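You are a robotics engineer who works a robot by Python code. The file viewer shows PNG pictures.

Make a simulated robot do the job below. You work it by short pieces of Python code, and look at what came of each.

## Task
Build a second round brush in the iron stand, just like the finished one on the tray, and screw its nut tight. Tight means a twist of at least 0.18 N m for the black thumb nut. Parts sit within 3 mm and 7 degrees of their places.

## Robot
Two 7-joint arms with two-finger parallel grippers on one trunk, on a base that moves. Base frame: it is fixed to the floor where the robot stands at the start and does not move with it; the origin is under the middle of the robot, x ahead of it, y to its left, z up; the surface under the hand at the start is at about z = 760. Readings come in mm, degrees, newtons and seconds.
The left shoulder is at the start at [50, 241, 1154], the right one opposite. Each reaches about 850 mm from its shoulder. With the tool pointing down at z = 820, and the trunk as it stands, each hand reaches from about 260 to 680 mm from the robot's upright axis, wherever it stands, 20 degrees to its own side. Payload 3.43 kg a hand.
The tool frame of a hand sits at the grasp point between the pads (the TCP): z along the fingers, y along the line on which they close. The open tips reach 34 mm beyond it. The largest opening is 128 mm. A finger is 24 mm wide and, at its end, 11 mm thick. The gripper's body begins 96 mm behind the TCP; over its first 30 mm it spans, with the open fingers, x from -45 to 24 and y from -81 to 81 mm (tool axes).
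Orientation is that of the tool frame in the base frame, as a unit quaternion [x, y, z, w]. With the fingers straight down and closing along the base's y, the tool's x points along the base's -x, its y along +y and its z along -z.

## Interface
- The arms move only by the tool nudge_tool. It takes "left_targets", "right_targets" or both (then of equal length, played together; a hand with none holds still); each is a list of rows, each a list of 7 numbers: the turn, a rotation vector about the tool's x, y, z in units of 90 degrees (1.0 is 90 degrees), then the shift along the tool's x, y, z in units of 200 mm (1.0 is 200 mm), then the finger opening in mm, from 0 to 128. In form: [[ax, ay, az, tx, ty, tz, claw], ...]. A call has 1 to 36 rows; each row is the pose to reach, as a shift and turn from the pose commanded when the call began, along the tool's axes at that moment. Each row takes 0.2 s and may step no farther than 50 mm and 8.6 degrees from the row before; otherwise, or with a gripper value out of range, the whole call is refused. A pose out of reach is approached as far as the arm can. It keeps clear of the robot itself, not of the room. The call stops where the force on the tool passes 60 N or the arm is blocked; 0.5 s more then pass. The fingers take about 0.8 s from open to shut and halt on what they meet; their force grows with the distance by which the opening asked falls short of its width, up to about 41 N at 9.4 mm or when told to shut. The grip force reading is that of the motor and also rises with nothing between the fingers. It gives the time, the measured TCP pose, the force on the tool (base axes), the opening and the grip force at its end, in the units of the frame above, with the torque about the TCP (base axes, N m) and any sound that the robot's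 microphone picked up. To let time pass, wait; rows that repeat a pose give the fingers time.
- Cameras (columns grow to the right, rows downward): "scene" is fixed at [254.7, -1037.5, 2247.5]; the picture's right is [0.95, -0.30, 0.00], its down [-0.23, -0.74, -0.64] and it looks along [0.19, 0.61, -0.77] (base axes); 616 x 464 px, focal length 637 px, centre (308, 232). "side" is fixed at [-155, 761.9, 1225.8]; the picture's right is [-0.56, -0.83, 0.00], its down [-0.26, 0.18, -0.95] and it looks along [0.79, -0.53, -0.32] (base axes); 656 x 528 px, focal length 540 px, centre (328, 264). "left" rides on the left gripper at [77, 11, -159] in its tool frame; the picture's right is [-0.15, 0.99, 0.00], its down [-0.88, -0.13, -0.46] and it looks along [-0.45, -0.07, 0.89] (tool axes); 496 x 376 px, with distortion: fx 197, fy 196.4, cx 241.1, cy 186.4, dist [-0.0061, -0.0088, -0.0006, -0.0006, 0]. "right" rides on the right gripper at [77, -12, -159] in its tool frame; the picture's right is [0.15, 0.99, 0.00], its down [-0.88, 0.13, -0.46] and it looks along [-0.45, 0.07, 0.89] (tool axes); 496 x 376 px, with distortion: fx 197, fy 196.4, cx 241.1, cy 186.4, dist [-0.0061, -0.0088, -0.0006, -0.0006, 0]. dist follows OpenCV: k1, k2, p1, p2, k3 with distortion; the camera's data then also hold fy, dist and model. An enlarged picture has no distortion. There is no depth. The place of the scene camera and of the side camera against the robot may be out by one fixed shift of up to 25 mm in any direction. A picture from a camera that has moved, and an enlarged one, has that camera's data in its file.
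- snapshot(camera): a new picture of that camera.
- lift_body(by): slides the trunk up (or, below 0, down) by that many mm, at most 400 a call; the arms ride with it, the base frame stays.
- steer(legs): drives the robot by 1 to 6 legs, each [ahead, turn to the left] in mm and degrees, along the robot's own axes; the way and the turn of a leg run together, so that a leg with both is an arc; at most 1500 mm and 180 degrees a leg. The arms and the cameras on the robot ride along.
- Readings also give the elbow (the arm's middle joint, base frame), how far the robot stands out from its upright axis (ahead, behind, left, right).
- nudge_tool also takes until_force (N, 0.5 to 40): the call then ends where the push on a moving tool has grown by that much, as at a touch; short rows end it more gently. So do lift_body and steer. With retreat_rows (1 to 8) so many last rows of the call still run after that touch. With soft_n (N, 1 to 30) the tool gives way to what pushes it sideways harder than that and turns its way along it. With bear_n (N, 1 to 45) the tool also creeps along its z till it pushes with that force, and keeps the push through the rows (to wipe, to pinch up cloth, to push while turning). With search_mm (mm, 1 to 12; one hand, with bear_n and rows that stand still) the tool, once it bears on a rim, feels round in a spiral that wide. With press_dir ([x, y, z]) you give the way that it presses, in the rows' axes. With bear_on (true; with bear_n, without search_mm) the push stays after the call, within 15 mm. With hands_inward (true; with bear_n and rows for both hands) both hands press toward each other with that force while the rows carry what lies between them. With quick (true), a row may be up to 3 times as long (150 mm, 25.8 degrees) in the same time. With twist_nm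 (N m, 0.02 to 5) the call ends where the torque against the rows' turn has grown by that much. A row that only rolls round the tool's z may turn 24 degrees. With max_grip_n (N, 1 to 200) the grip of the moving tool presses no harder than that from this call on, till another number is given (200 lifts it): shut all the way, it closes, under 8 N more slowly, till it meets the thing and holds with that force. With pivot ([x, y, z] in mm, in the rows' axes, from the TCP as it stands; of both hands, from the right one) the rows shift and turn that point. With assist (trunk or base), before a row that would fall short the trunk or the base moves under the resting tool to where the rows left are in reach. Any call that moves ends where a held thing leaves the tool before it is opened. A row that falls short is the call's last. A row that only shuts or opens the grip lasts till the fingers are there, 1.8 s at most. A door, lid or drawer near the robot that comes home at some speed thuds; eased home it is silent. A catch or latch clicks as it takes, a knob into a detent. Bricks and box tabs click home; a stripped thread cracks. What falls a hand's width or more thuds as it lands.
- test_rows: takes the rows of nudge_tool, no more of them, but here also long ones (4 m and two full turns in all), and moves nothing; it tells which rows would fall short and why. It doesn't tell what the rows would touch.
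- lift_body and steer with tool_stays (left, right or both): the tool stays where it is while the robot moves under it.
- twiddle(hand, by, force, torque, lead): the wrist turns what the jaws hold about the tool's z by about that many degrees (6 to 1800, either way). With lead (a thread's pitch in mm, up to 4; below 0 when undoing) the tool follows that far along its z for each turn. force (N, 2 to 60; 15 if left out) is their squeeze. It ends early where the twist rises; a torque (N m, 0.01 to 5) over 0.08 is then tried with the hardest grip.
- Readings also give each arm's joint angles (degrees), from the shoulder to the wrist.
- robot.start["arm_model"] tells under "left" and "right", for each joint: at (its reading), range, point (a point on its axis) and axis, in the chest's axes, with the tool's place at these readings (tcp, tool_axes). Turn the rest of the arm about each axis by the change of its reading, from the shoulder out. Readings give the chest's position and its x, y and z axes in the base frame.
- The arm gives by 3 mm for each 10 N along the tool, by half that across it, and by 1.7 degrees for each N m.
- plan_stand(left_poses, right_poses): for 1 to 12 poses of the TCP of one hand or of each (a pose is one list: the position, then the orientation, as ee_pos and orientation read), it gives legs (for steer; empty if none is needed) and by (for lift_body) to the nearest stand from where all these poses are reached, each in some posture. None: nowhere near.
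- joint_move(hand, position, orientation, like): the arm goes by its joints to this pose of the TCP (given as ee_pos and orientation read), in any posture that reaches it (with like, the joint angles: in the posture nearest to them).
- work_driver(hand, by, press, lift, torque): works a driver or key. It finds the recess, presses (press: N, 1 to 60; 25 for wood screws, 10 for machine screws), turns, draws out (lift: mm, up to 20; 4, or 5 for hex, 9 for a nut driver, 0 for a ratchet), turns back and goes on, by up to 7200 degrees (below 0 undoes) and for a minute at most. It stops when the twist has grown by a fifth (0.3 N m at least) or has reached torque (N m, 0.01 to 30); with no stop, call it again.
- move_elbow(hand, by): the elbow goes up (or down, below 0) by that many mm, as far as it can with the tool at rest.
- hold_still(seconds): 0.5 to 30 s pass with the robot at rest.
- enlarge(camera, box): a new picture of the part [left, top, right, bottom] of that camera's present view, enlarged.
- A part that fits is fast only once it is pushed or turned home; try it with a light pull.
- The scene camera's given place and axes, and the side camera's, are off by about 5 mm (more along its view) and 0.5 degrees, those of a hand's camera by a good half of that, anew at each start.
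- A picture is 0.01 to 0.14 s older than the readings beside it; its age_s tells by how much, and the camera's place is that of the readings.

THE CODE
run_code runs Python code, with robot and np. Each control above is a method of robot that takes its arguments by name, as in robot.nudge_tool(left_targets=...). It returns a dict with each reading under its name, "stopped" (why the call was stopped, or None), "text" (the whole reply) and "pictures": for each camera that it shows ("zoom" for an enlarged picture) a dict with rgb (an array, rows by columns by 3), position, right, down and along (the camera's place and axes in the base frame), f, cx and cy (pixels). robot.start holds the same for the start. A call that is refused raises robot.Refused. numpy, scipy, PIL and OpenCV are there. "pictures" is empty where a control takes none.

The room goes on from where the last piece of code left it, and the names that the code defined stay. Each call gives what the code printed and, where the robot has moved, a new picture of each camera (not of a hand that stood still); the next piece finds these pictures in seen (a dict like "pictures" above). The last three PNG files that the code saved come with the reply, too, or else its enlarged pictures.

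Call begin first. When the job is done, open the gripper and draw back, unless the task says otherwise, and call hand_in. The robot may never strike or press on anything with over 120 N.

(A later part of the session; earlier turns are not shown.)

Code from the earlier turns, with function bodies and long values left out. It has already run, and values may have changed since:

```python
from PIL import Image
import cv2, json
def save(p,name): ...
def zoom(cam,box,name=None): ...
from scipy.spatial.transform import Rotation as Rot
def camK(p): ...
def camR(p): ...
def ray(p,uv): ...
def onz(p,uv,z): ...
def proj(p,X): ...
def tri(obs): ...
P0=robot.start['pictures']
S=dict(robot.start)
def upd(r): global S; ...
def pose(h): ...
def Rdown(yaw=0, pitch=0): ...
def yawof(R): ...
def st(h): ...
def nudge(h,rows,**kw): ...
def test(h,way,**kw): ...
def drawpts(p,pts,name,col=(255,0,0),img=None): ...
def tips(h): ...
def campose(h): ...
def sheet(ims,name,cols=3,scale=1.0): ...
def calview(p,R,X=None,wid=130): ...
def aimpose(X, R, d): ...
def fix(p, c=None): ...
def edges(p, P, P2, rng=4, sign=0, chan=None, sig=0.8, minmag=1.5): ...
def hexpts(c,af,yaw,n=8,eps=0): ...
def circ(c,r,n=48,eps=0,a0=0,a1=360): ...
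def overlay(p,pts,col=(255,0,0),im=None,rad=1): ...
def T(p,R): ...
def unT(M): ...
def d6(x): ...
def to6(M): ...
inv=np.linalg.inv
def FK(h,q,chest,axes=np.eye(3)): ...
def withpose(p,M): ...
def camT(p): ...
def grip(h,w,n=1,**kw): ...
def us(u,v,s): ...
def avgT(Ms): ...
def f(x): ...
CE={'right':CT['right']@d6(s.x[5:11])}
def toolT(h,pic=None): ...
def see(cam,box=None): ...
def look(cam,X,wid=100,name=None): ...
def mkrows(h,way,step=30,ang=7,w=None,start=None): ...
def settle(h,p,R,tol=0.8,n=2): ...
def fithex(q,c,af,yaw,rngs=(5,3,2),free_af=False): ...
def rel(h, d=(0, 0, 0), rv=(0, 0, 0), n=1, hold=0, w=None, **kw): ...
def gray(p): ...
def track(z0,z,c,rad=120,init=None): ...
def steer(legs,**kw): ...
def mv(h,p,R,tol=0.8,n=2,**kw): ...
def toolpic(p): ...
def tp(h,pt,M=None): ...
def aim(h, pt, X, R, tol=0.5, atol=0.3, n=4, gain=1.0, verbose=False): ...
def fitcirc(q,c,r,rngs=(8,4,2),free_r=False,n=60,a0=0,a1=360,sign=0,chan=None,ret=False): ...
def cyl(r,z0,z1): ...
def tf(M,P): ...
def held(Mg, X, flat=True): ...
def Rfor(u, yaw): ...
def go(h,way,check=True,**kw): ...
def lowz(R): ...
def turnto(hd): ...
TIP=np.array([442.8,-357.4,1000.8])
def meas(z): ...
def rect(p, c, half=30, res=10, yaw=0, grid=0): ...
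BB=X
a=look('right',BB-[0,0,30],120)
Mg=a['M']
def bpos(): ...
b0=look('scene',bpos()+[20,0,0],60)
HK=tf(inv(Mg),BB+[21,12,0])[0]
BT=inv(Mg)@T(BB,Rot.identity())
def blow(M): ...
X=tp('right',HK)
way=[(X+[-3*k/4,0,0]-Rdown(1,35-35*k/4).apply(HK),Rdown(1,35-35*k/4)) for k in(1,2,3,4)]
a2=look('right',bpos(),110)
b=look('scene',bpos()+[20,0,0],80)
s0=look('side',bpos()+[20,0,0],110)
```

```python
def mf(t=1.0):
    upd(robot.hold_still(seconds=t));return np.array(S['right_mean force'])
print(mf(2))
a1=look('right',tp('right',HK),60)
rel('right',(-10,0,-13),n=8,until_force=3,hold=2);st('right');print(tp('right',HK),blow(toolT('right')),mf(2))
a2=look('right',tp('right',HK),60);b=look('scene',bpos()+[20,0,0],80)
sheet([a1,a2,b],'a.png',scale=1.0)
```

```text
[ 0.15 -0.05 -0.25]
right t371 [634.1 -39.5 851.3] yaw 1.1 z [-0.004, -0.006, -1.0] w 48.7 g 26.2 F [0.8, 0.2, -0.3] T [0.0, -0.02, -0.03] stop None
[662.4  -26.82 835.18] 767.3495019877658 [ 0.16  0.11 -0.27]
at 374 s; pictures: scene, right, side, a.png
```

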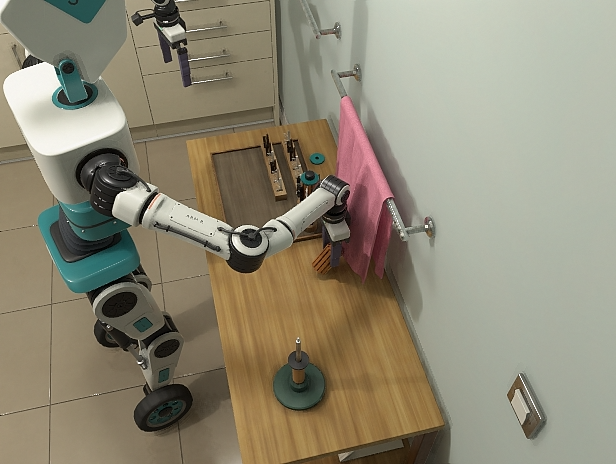

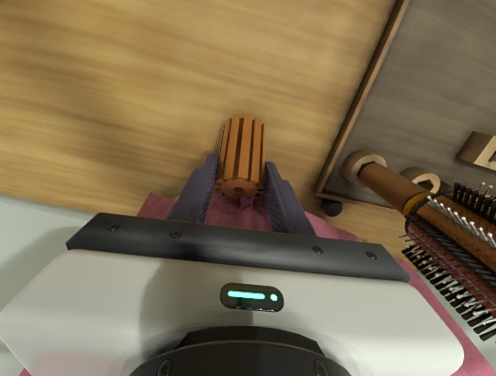

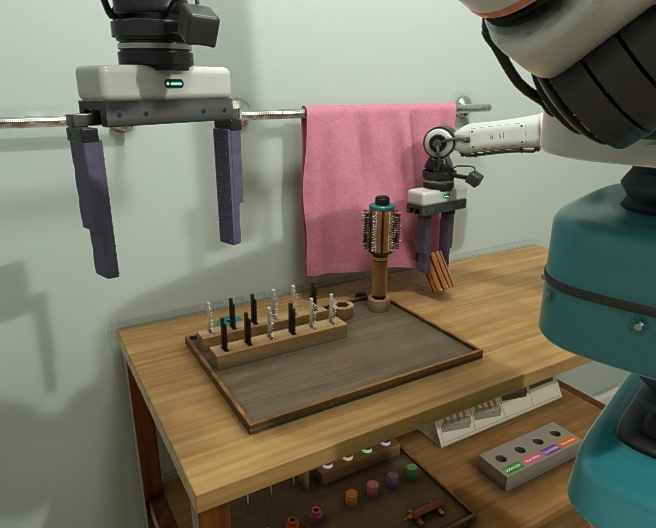

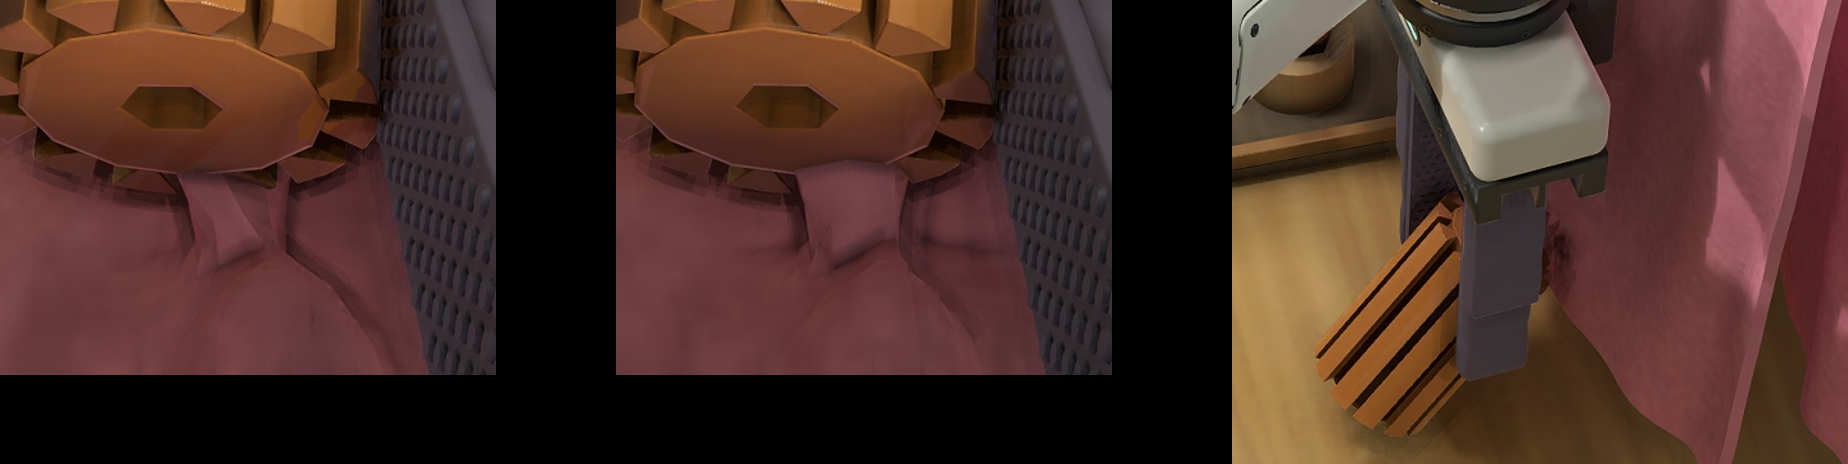

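```python
ims=[]
tw0=see('scene',[330,190,430,290])
for i in range(2):
    rel('right',(-15,0,0),n=6,until_force=3,hold=1);print(tp('right',HK),mf(2),S['stopped'])
    ims+=[look('right',tp('right',HK),70),see('scene',[330,190,430,290])]
sheet([tw0]+ims,'a.png',scale=0.9)
```

```text
[646.41 -26.36 833.74] [ 0.19 -0.03 -0.39] None
[632.55 -27.58 833.88] [-0.05  0.1  -0.55] None
at 381 s; pictures: scene, right, side, a.png
```

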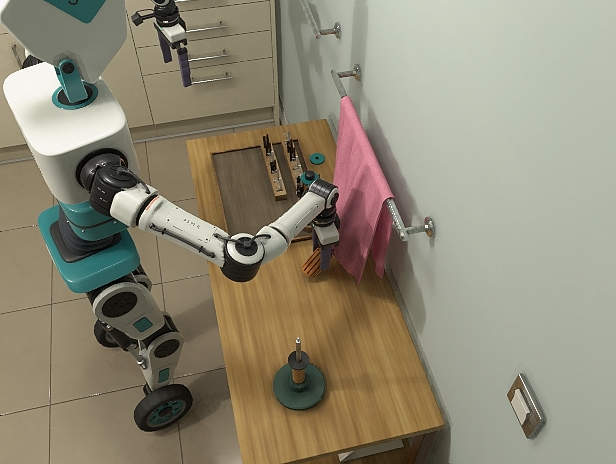

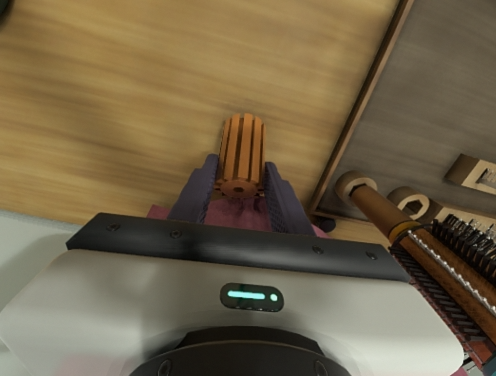

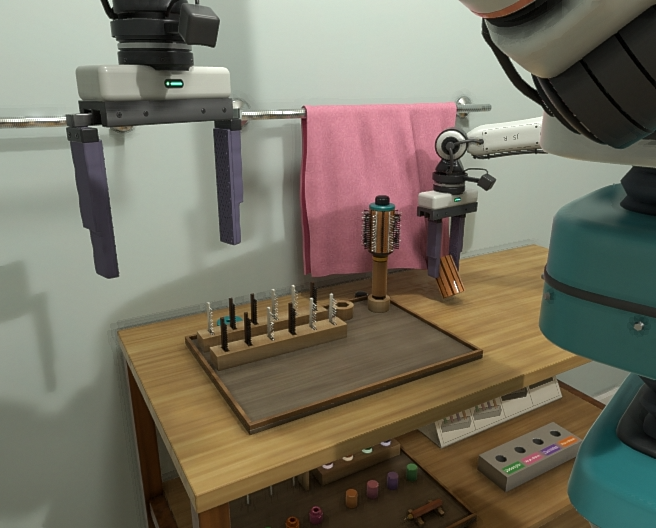

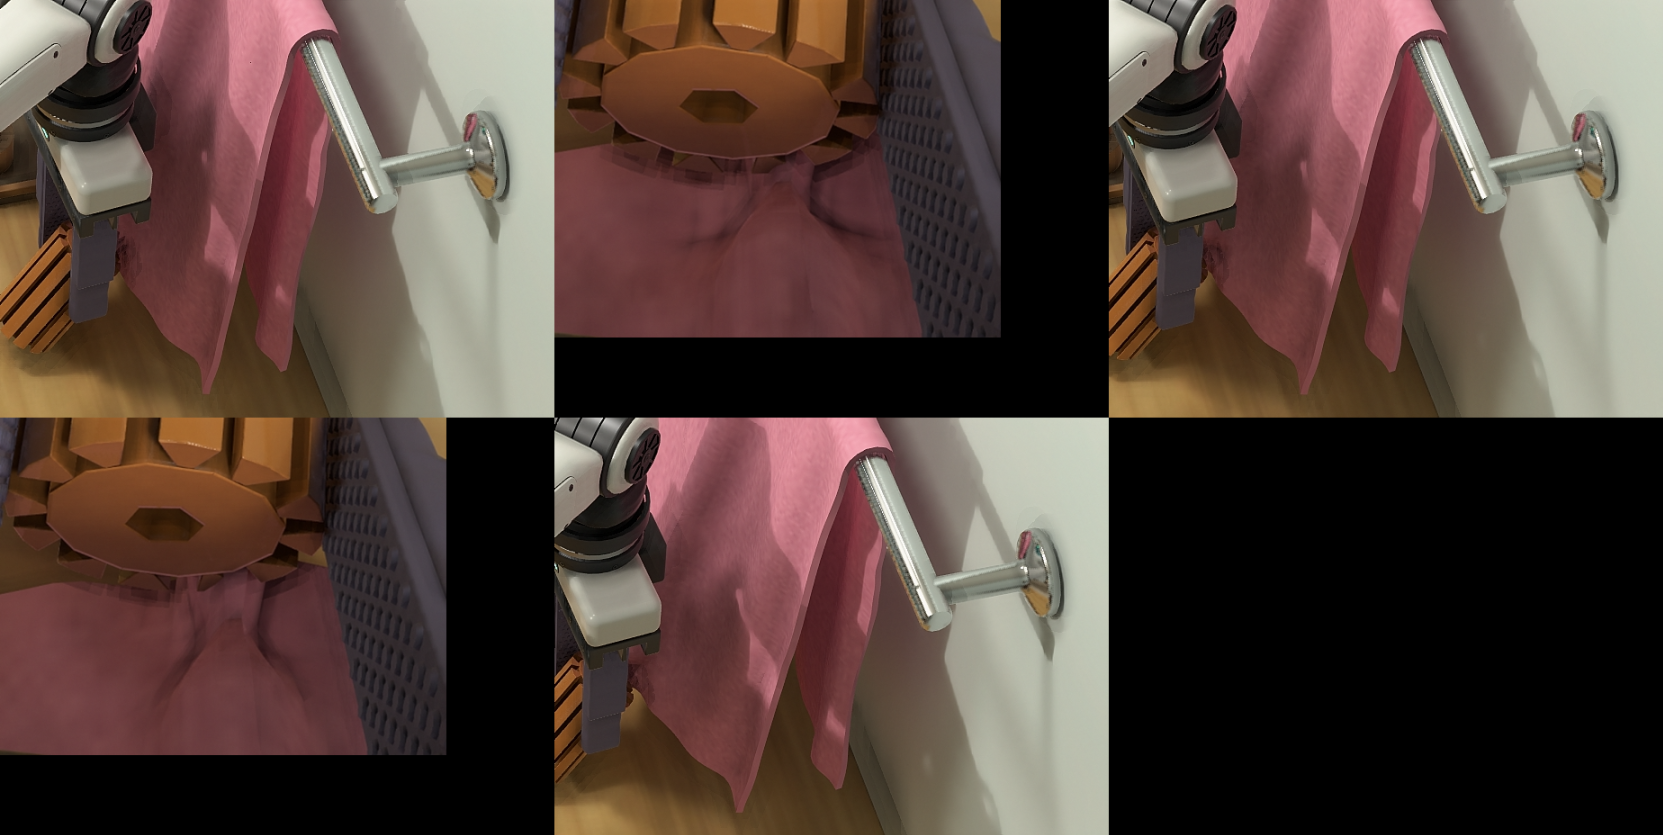

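```python
s1=see('side',[290,190,470,330]);s2=see('side',[290,90,500,140]);r1=see('right',[140,140,340,260]);c1=see('scene',[295,225,385,295])
sheet([s1,s2,r1,c1],'a.png',cols=2,scale=1.1)
Image.fromarray(cv2.resize(P0['side']['rgb'][190:330,290:470],None,fx=3.64,fy=3.64,interpolation=cv2.INTER_CUBIC)).save('b.png')
```

```text
at 381 s; pictures: a.png, b.png
```

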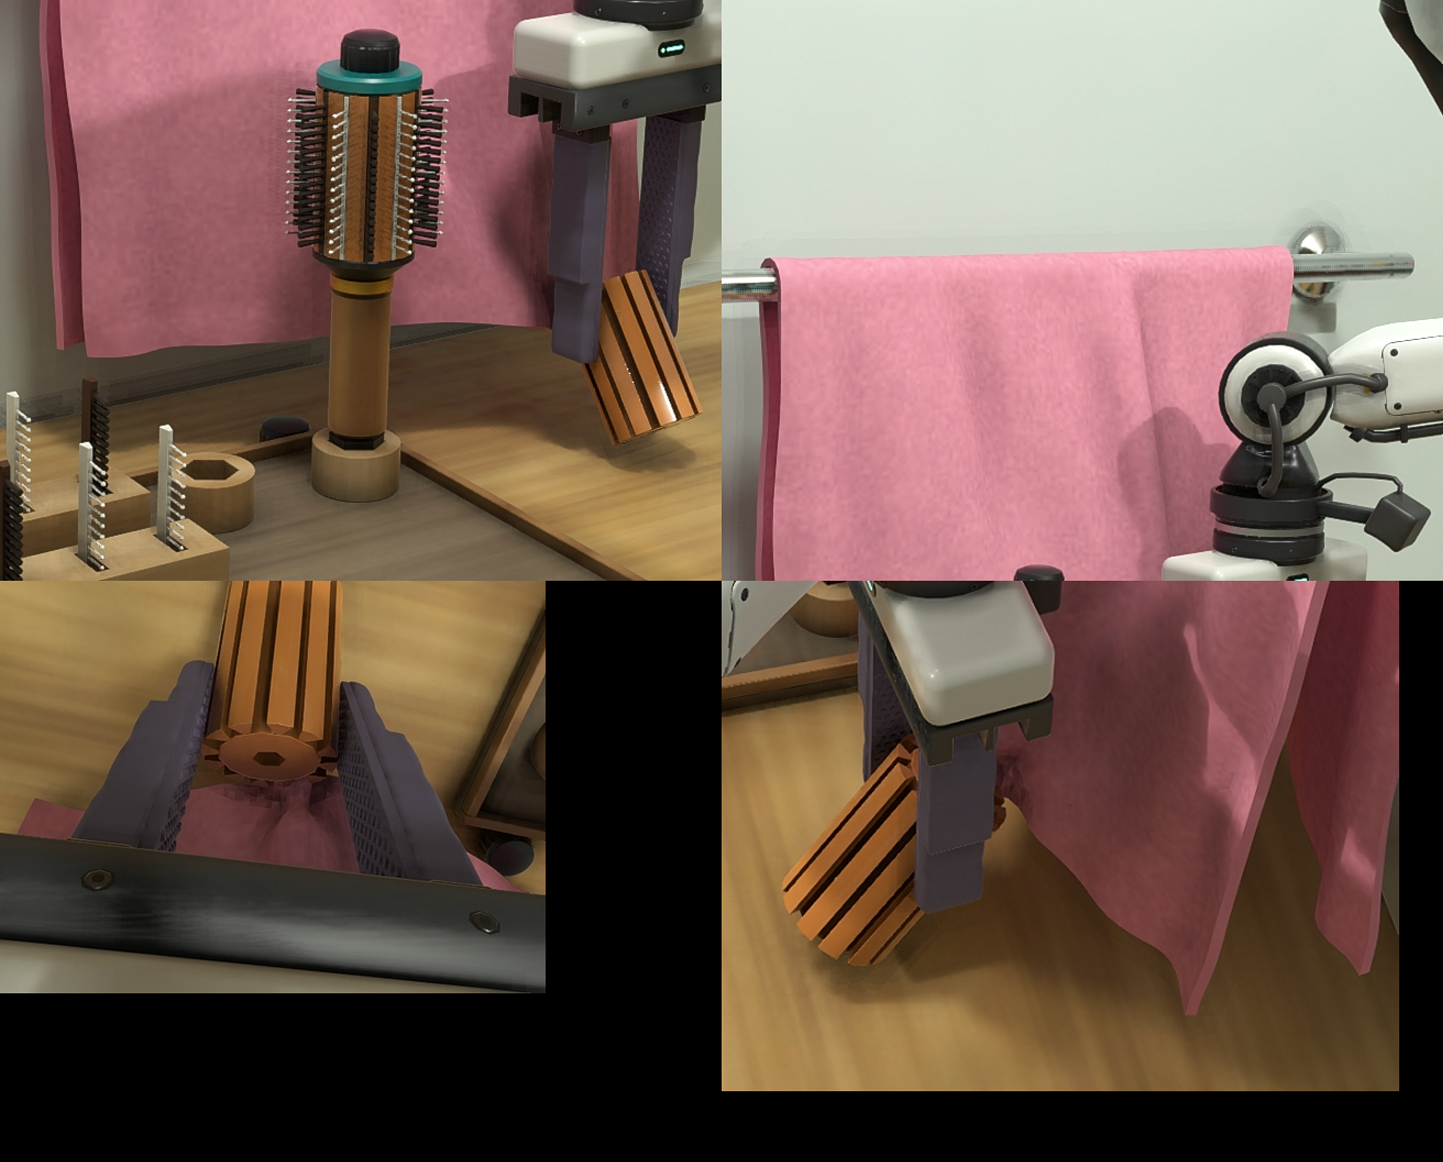

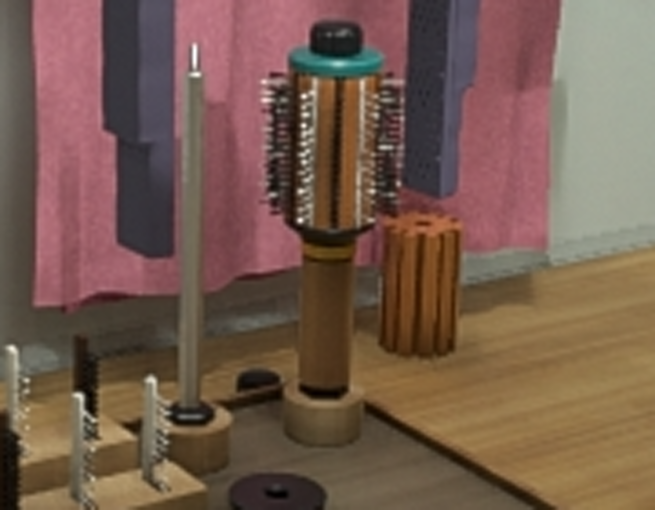

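```python
tb=[365,92,475,180]
def tflow(A,B):
    out=[]
    hp=lambda g:cv2.GaussianBlur(g,(0,0),1.2)-cv2.GaussianBlur(g,(0,0),6)
    g0,g1=hp(gray(A)),hp(gray(B))
    for (u,v) in[(80,130),(200,130),(320,125),(420,120),(80,300),(220,300)]:
        t=g0[v-28:v+28,u-40:u+40];res=cv2.matchTemplate(g1[max(v-70,0):v+110,max(u-75,0):u+75],t,cv2.TM_CCOEFF_NORMED);_,mx,_,loc=cv2.minMaxLoc(res)
        out.append((loc[0]+max(u-75,0)-(u-40),loc[1]+max(v-70,0)-(v-28),round(mx,2)))
    return out
t0=see('side',tb);print(mf(4))
rel('right',(-8,-22,-3),n=8,until_force=3,hold=1);print(tp('right',HK),blow(toolT('right')),mf(4),S['stopped'])
t1=see('side',tb);print(tflow(t0,t1))
sheet([t0,t1,look('right',tp('right',HK),70),see('scene',[295,225,385,295])],'a.png',cols=2,scale=1.0)
```

```text
[ 0.18  0.11 -0.16]
[624.7  -46.99 831.38] 763.5624102852782 [ 0.12  0.31 -0.37] None
[(3, 3, 0.95), (4, -3, 0.85), (0, -1, 0.92), (0, -1, 0.95), (9, 3, 0.91), (11, -5, 0.91)]
at 391 s; pictures: scene, right, side, a.png
```

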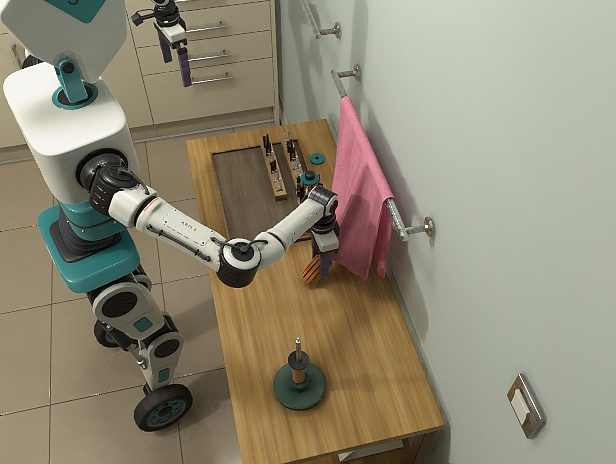

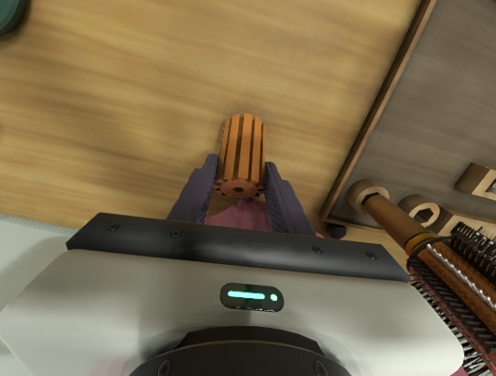

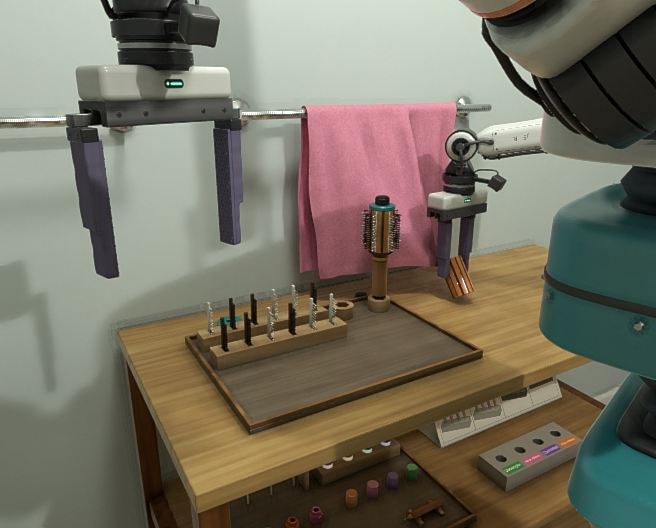

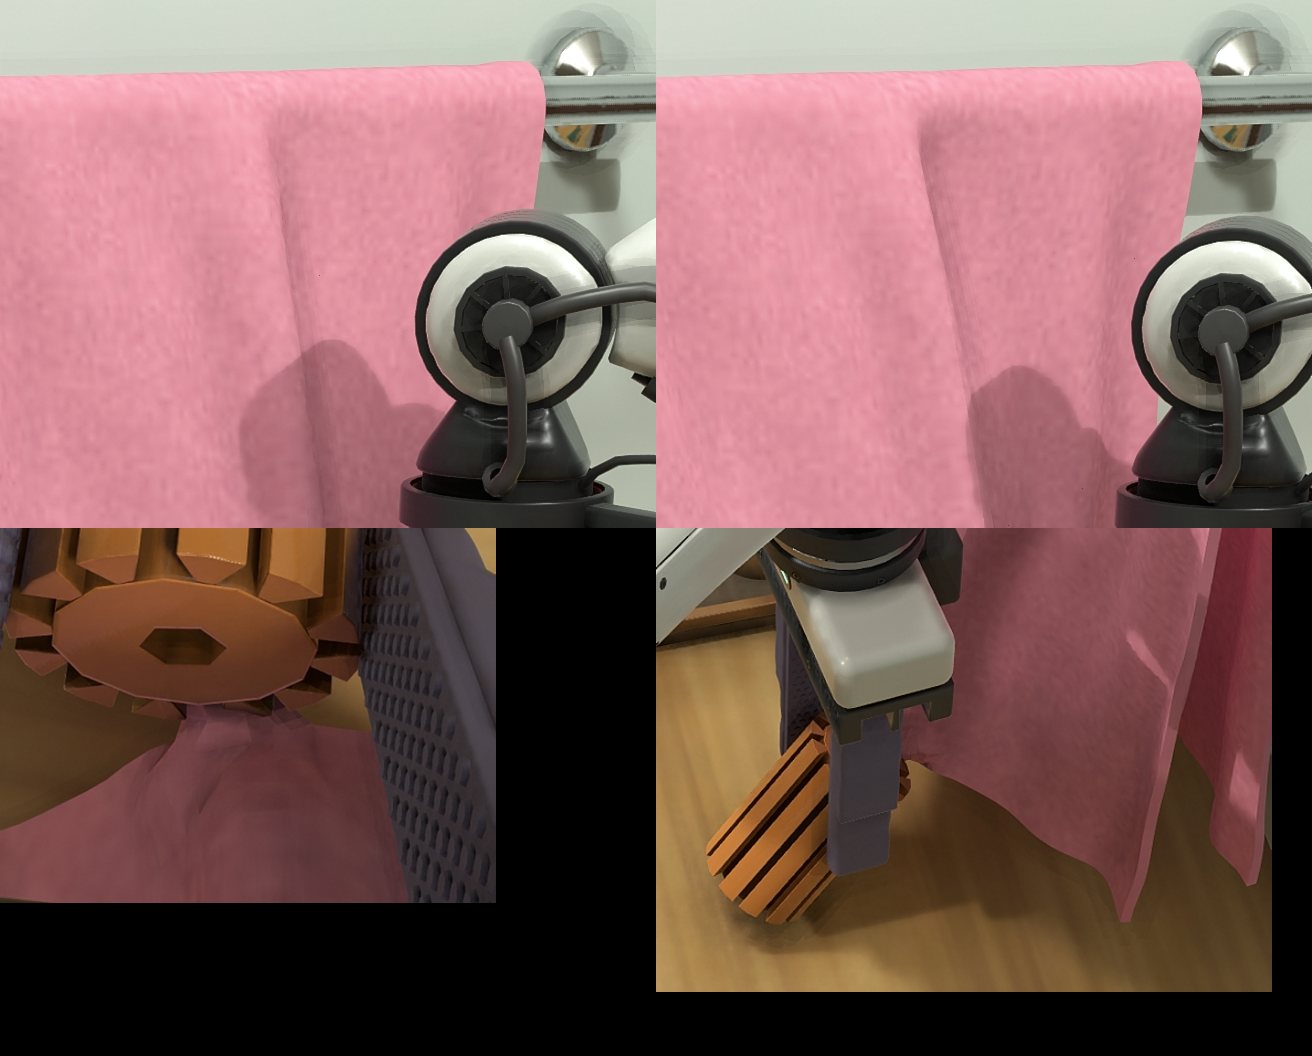

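```python
rel('right',(-12,-18,0),n=8,until_force=3,hold=1);print(tp('right',HK),blow(toolT('right')),mf(4),S['stopped'])
t2=see('side',tb);print(tflow(t1,t2))
sheet([t2,see('side',[290,190,490,330]),look('right',tp('right',HK),70),see('scene',[295,225,385,295])],'a.png',cols=2,scale=1.0)
```

```text
[613.02 -66.34 829.85] 762.0688986454331 [ 0.05  0.13 -0.52] None
[(-4, 3, 0.63), (-4, 2, 0.58), (1, -2, 0.96), (1, -1, 0.97), (14, 75, 0.31), (-35, 3, 0.31)]
at 397 s; pictures: scene, right, side, a.png
```

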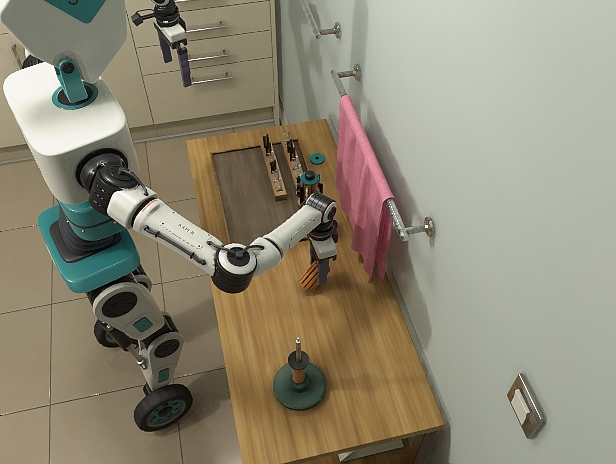

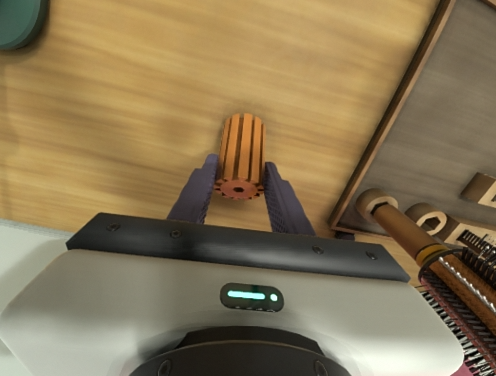

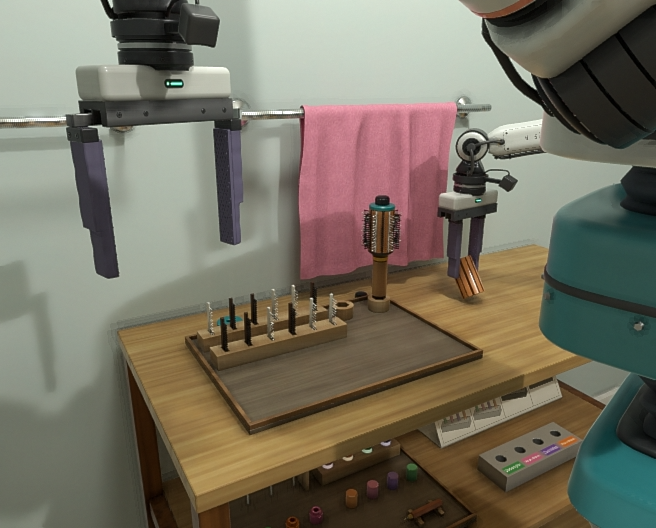

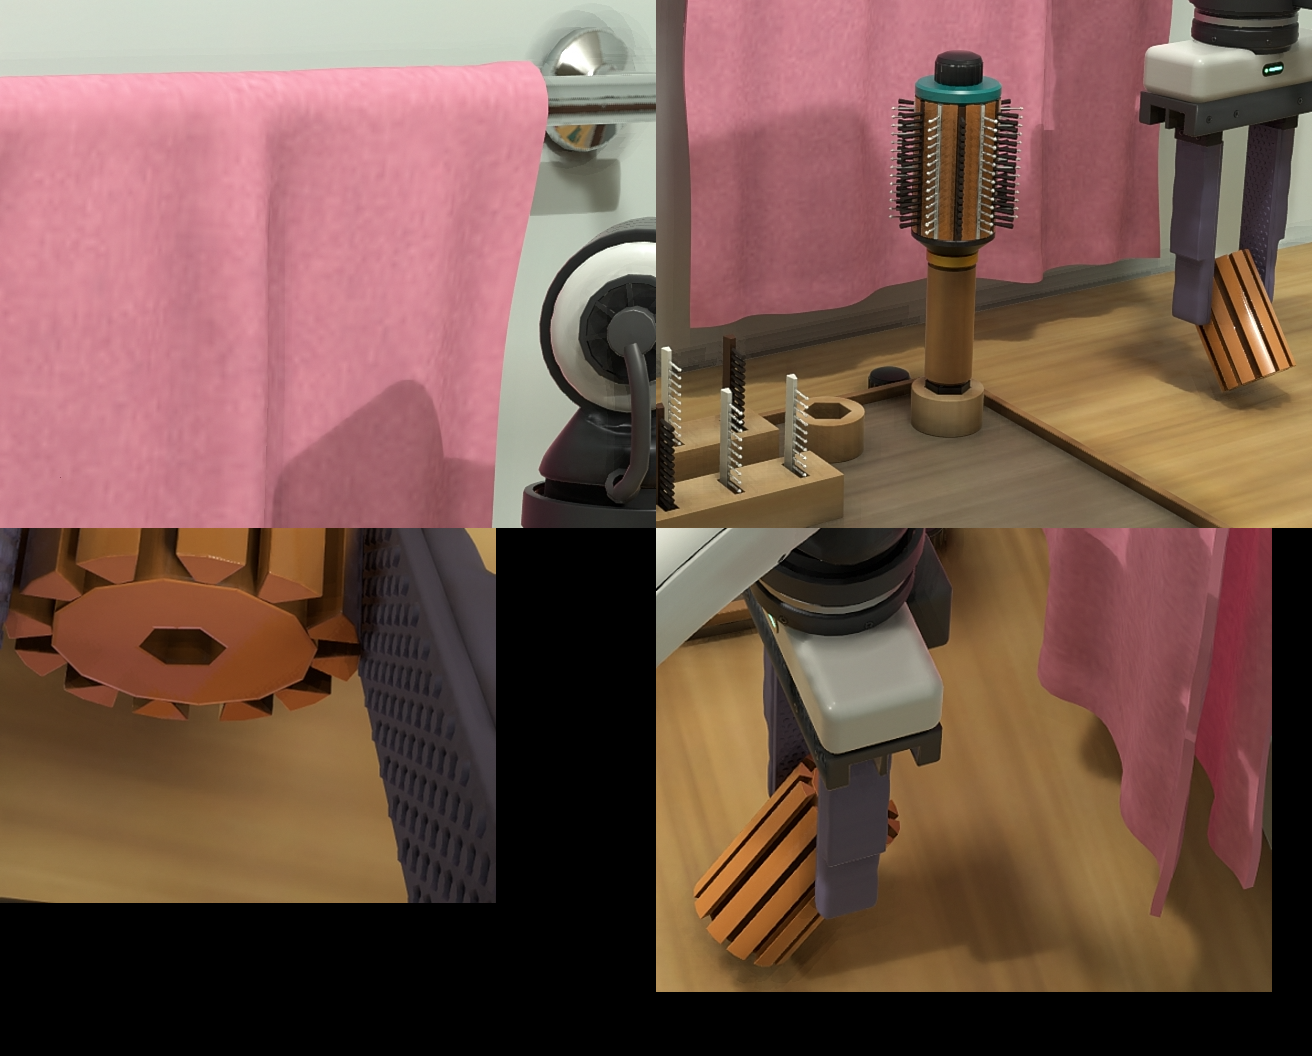

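```python
rel('right',(-20,-20,50),n=4)
FP,UP=held(Mg,[BB[0]+0.4,BB[1]-0.5,760]);print(FP,UP, (inv(Mg)@np.r_[BB+[0.4,-0.5,0],1]))
Rh=Rfor(UP,-44)
way=[(np.array([560,-150,900])-Rfor(UP,-20).apply(FP),Rfor(UP,-20)),(np.array([540,-280,1030])-Rh.apply(FP),Rh),(TIP+[0,0,35]-Rh.apply(FP),Rh)]
print(test('right',way+[([TIP[0],TIP[1],899]-Rh.apply(FP),Rh)]))
go('right',way,hold=2,step=25);st('right');print(S['right_joint angles'])
a=look('right',TIP+[0,0,10],84);a2=look('right',tp('right',FP+80*UP),100);b=look('scene',TIP+[0,0,20],80)
sheet([overlay(a,np.r_[[TIP,TIP-[0,0,13],TIP-[0,0,60]],circ(tp('right',FP,a['M']),24.6)],rad=1.5),b],'a.png',scale=1.5)
sheet([rect(a2,tp('right',FP+80.4*UP,a2['M']),30,12,grid=5)],'b.png')
```

```text
[34.72  0.   70.74] [-0.57  0.   -0.82] [-11.25   0.07   4.81   1.  ]
every row is in reach
right t403 [ 431.9 -350.7 1114.3] yaw -43.9 z [0.413, -0.393, -0.821] w 48.8 g 26.6 F [0.0, 0.3, -0.4] T [0.03, 0.03, 0.0] stop None
[73.8, 127.6, -65.8, 123.7, -105.2, 74.9, -119.9]
at 403 s; pictures: scene, right, side, a.png, b.png
```

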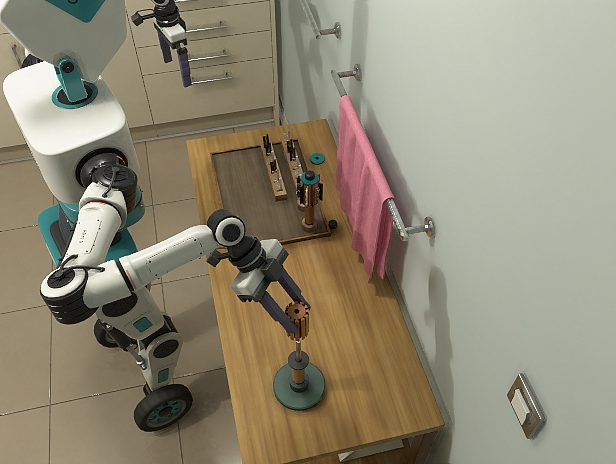

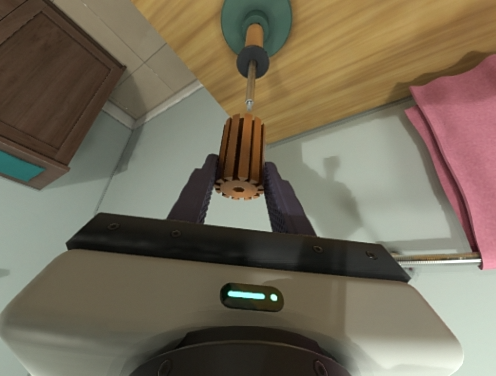

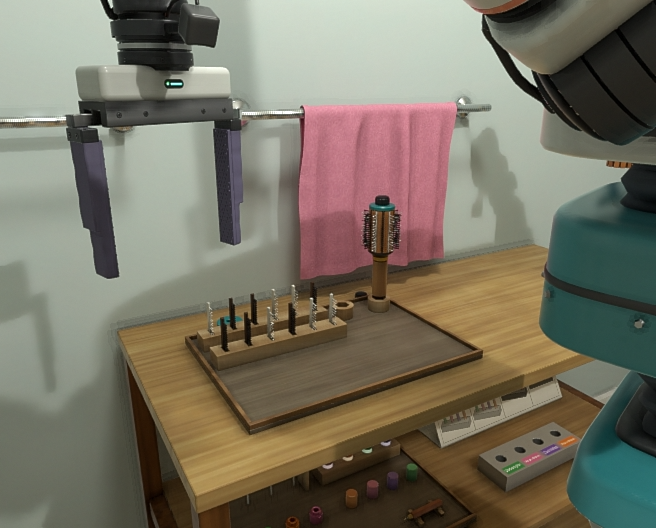

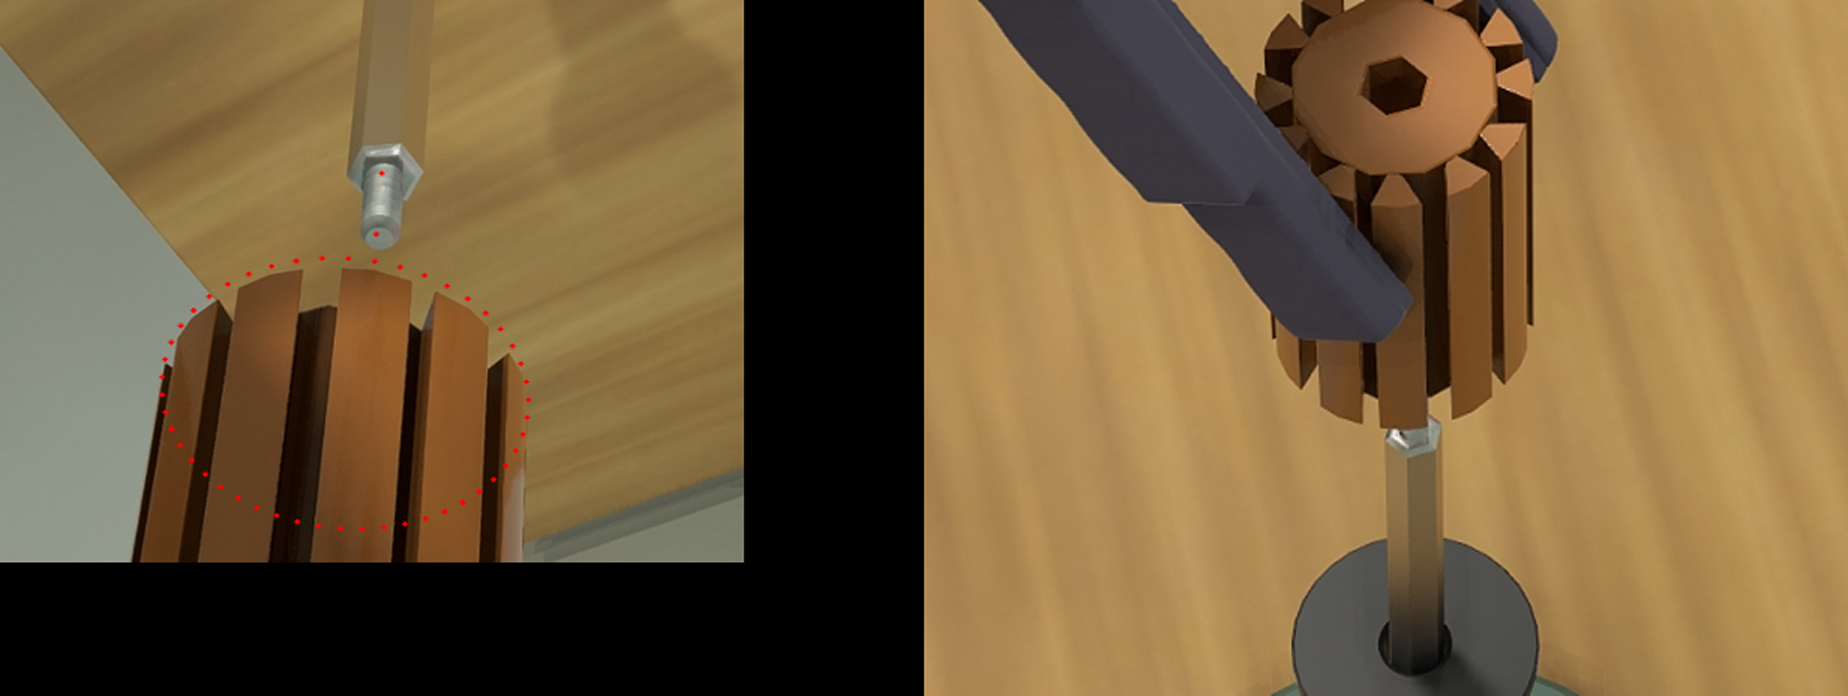

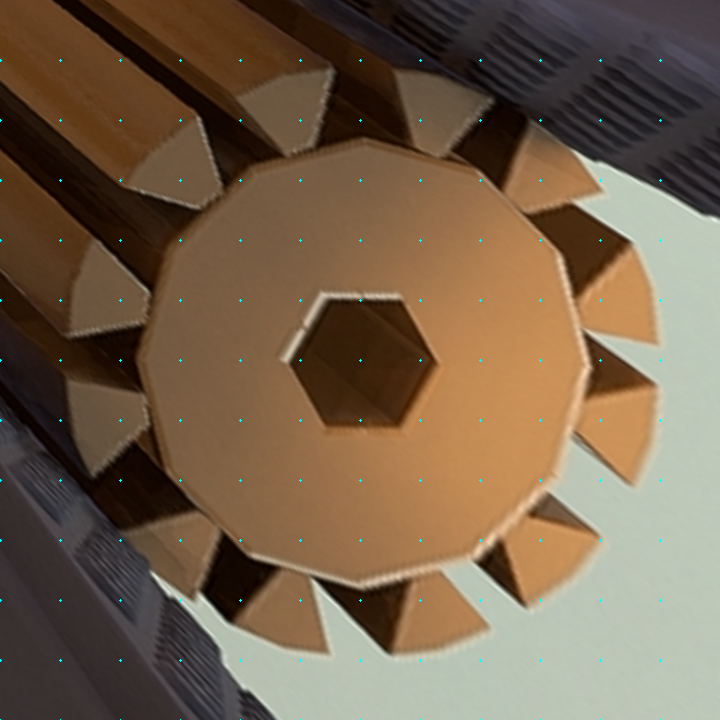

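```python
Mc=a['M'];away=np.array([np.cos(np.radians(-44)),np.sin(np.radians(-44)),0]);aw=Mc[:3,:3].T@away
top=FP+80.4*UP+0.3*aw;FP=FP+2.2*aw;UP=(top-FP)/np.linalg.norm(top-FP);Rh=Rfor(UP,-44);print(FP,UP)
X=onz(a,us(380,237,1.5),1000.8);print(X)
def place(h,pt,X,R,n=2):
    # one move to the aim, then corrections with a gain below one, so the landing noise is not chased
    go(h,[(np.array(X)-R.apply(pt),R)],step=15,hold=3)
    return aim(h,pt,X,R,tol=0.6,atol=0.5,n=n,gain=0.6)
print(place('right',FP,[X[0],X[1],1004],Rh))
a=look('right',TIP+[0,0,10],84);b=look('scene',TIP+[0,0,20],80)
rel('right',(0,0,-26),n=20,until_force=3);st('right');print(tp('right',FP))
a2=look('right',TIP-[0,0,5],84);b2=look('scene',TIP+[0,0,10],80)
sheet([overlay(a,np.r_[[TIP-[0,0,13],TIP-[0,0,60]],circ(tp('right',FP,a['M']),24.7)]),b,a2,b2],'a.png',cols=2,scale=1.1)
```

```text
[32.92 -0.   72.  ] [-0.55  0.   -0.83]
[ 443.6  -357.23 1000.8 ]
(array([-0.79, -0.01,  0.82]), array([-0.21, -0.26,  0.01]))
right t410 [ 435.4 -349.5 1055.9] yaw -44.0 z [0.394, -0.381, -0.837] w 48.6 g 26.3 F [-0.7, 0.0, -1.5] T [-0.01, -0.03, 0.02] stop None
[ 443.55 -357.62  977.25]
at 410 s; pictures: scene, right, side, a.png
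```

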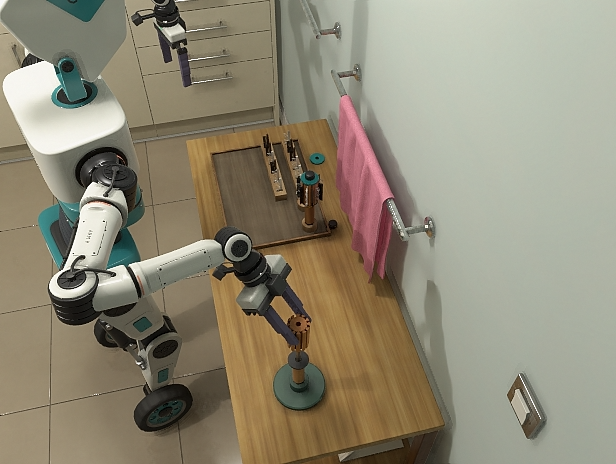

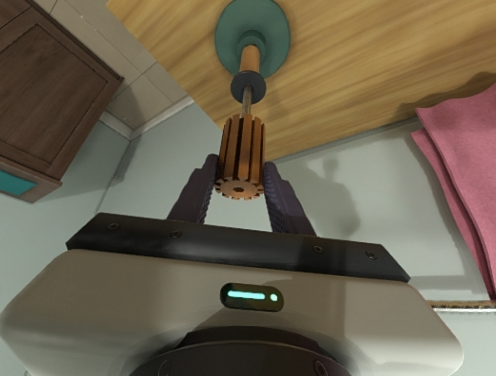

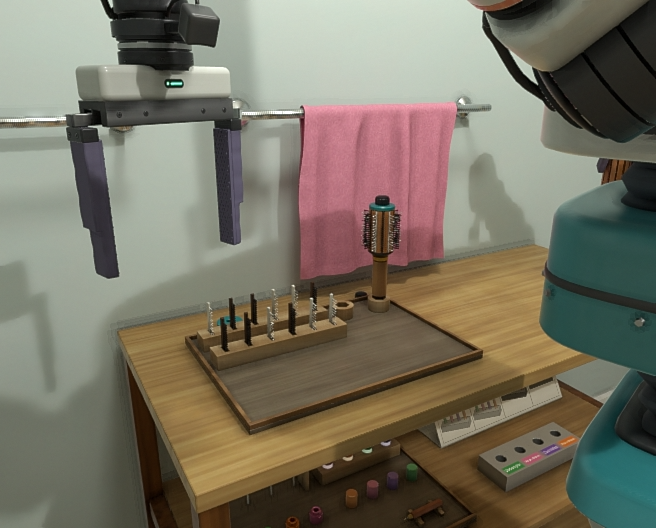

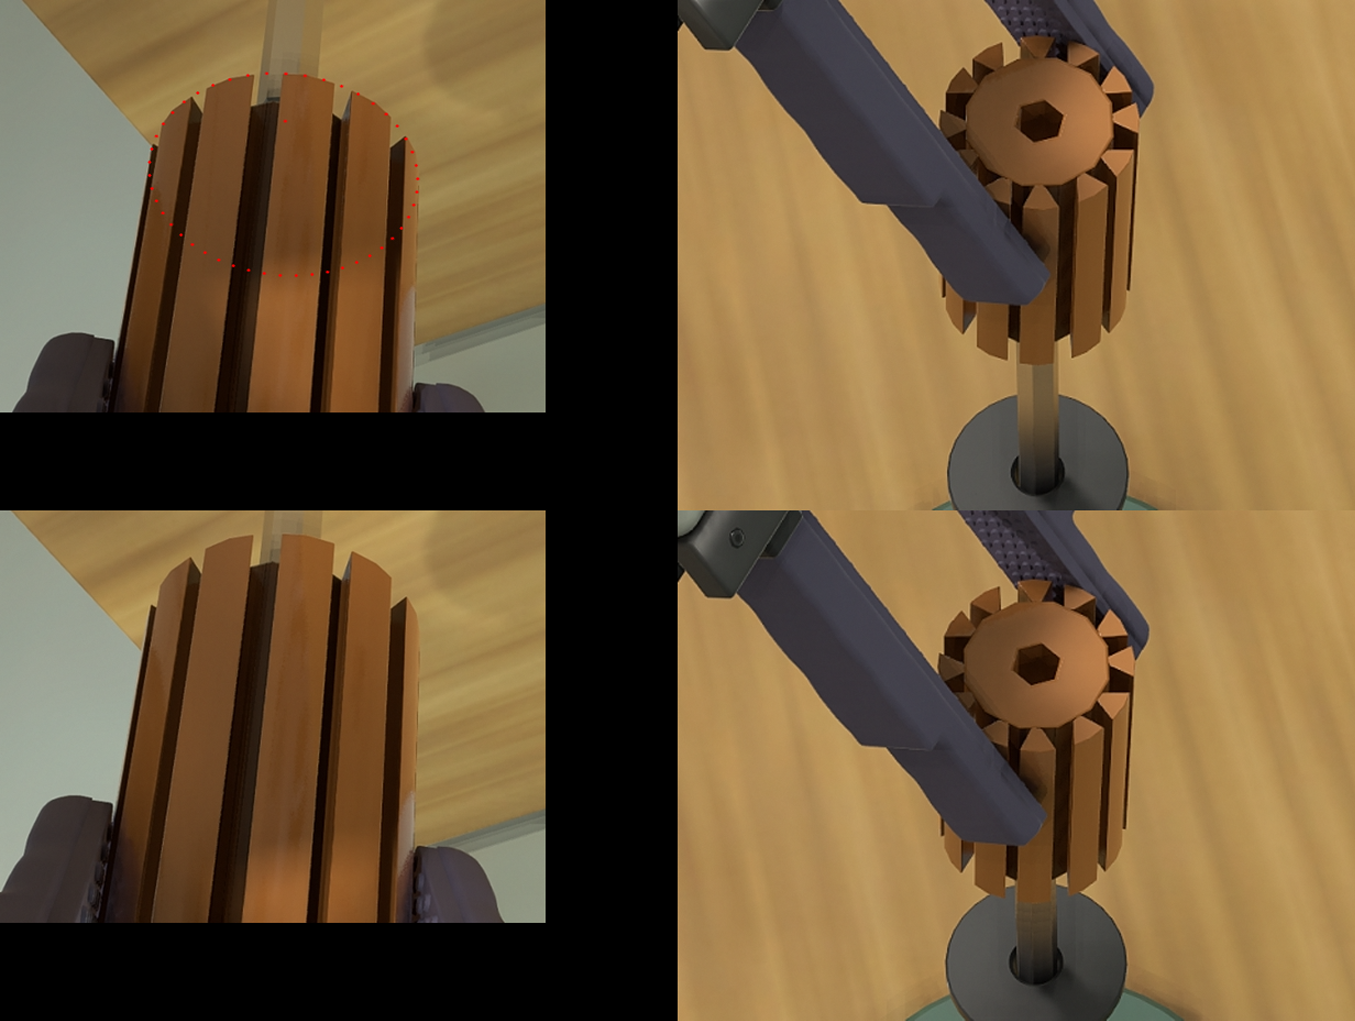

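```python
rel('right',(0,0,-68),n=20,until_force=4);st('right');print(tp('right',FP))
if not S['stopped']:
    rel('right',(0,0,-16),n=12,until_force=4);st('right');print(tp('right',FP))
a2=look('right',tp('right',FP+30*UP),130);b2=look('scene',TIP-[0,0,60],90)
sheet([a2,b2],'a.png',cols=2,scale=1.2)
```

```text
right t414 [ 435.4 -348.5  988.8] yaw -43.9 z [0.395, -0.383, -0.835] w 48.6 g 27.1 F [0.8, -0.4, -0.1] T [-0.14, -0.07, -0.06] stop None
[ 444.15 -357.2   909.82]
right t417 [ 437.  -350.1  977. ] yaw -44.1 z [0.393, -0.382, -0.836] w 48.6 g 26.4 F [-0.3, -0.2, 1.2] T [-0.05, -0.05, 0.0] stop stopped in row 10 (right hand): the force on the tool changed by as much as was asked; the commanded pose now lies on the row's line, as far along as the tool got
[ 445.12 -358.34  899.  ]
at 417 s; pictures: scene, right, side, a.png
```

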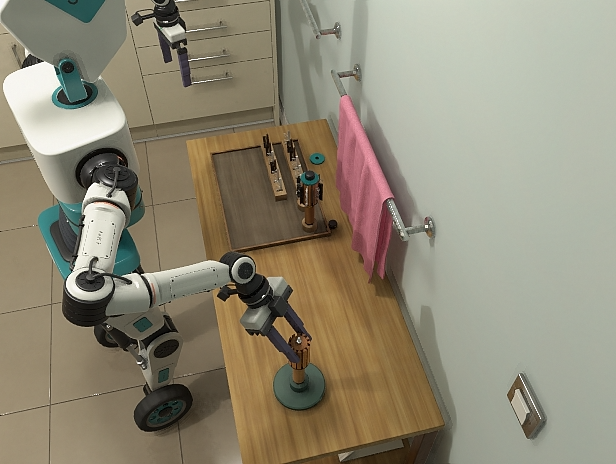

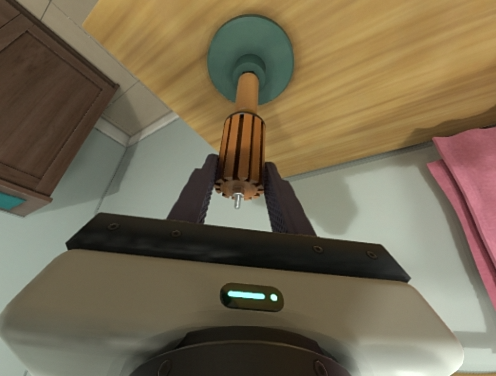

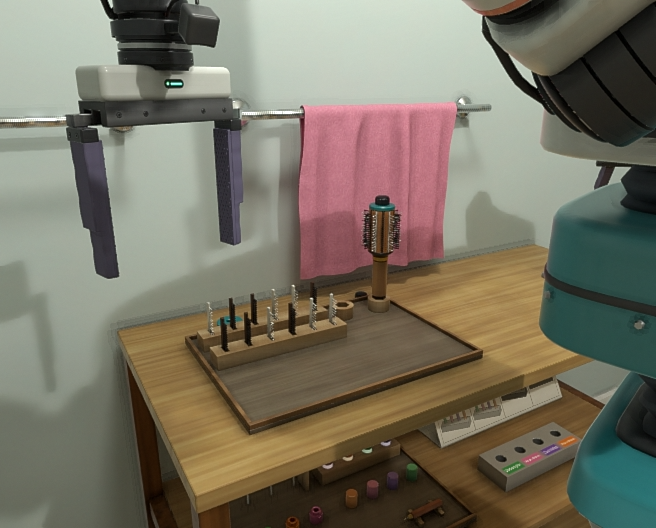

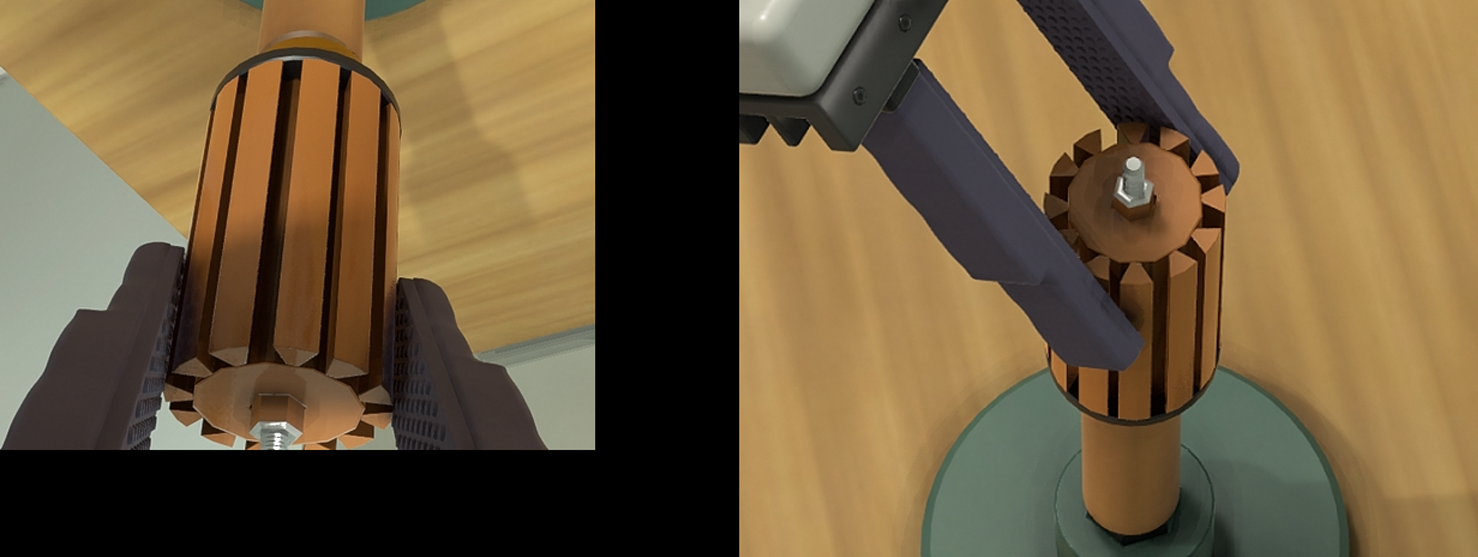

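```python
grip('right',55,1,max_grip_n=200);grip('right',80,1)
p,R=pose('right')
go('right',[(p-R.apply([0,0,70]),R)],step=15,until_force=5);st('right')
BTOP=np.array([443,-357.5,979.5]);BV=[]
go('right',[([420,-335,1075],Rdown(-50,20)),([443,-357.5,1060],Rdown(-60))],hold=2)
for yw in(-60,-150,-240):
    go('right',[([443,-357.5,1060],Rdown(yw))],hold=2,ang=8);BV.append(look('right',BTOP,82));print(S['right_joint angles'])
print([l for l in S['text'].split('\n') if 'allow' in l])
sheet(BV,'a.png',scale=1.2)
sheet([rect(z,BTOP,28,11,grid=4) for z in BV],'b.png')
```

```text
right t422 [ 408.9 -322.1 1036.5] yaw -44.0 z [0.394, -0.38, -0.837] w 79.5 g 0.1 F [0.5, 0.5, -0.4] T [-0.01, 0.0, -0.03] stop None
[65.2, 107.7, -61.9, 89.0, -83.0, 94.3, -122.1]
[61.9, 107.7, -59.1, 87.8, -81.7, 94.3, -33.1]
[60.6, 108.7, -59.0, 88.6, -80.8, 92.9, 56.9]
["right joints allow a turn about the tool's z of: [110.0, -230.0]"]
at 431 s; pictures: scene, right, side, a.png, b.png
```

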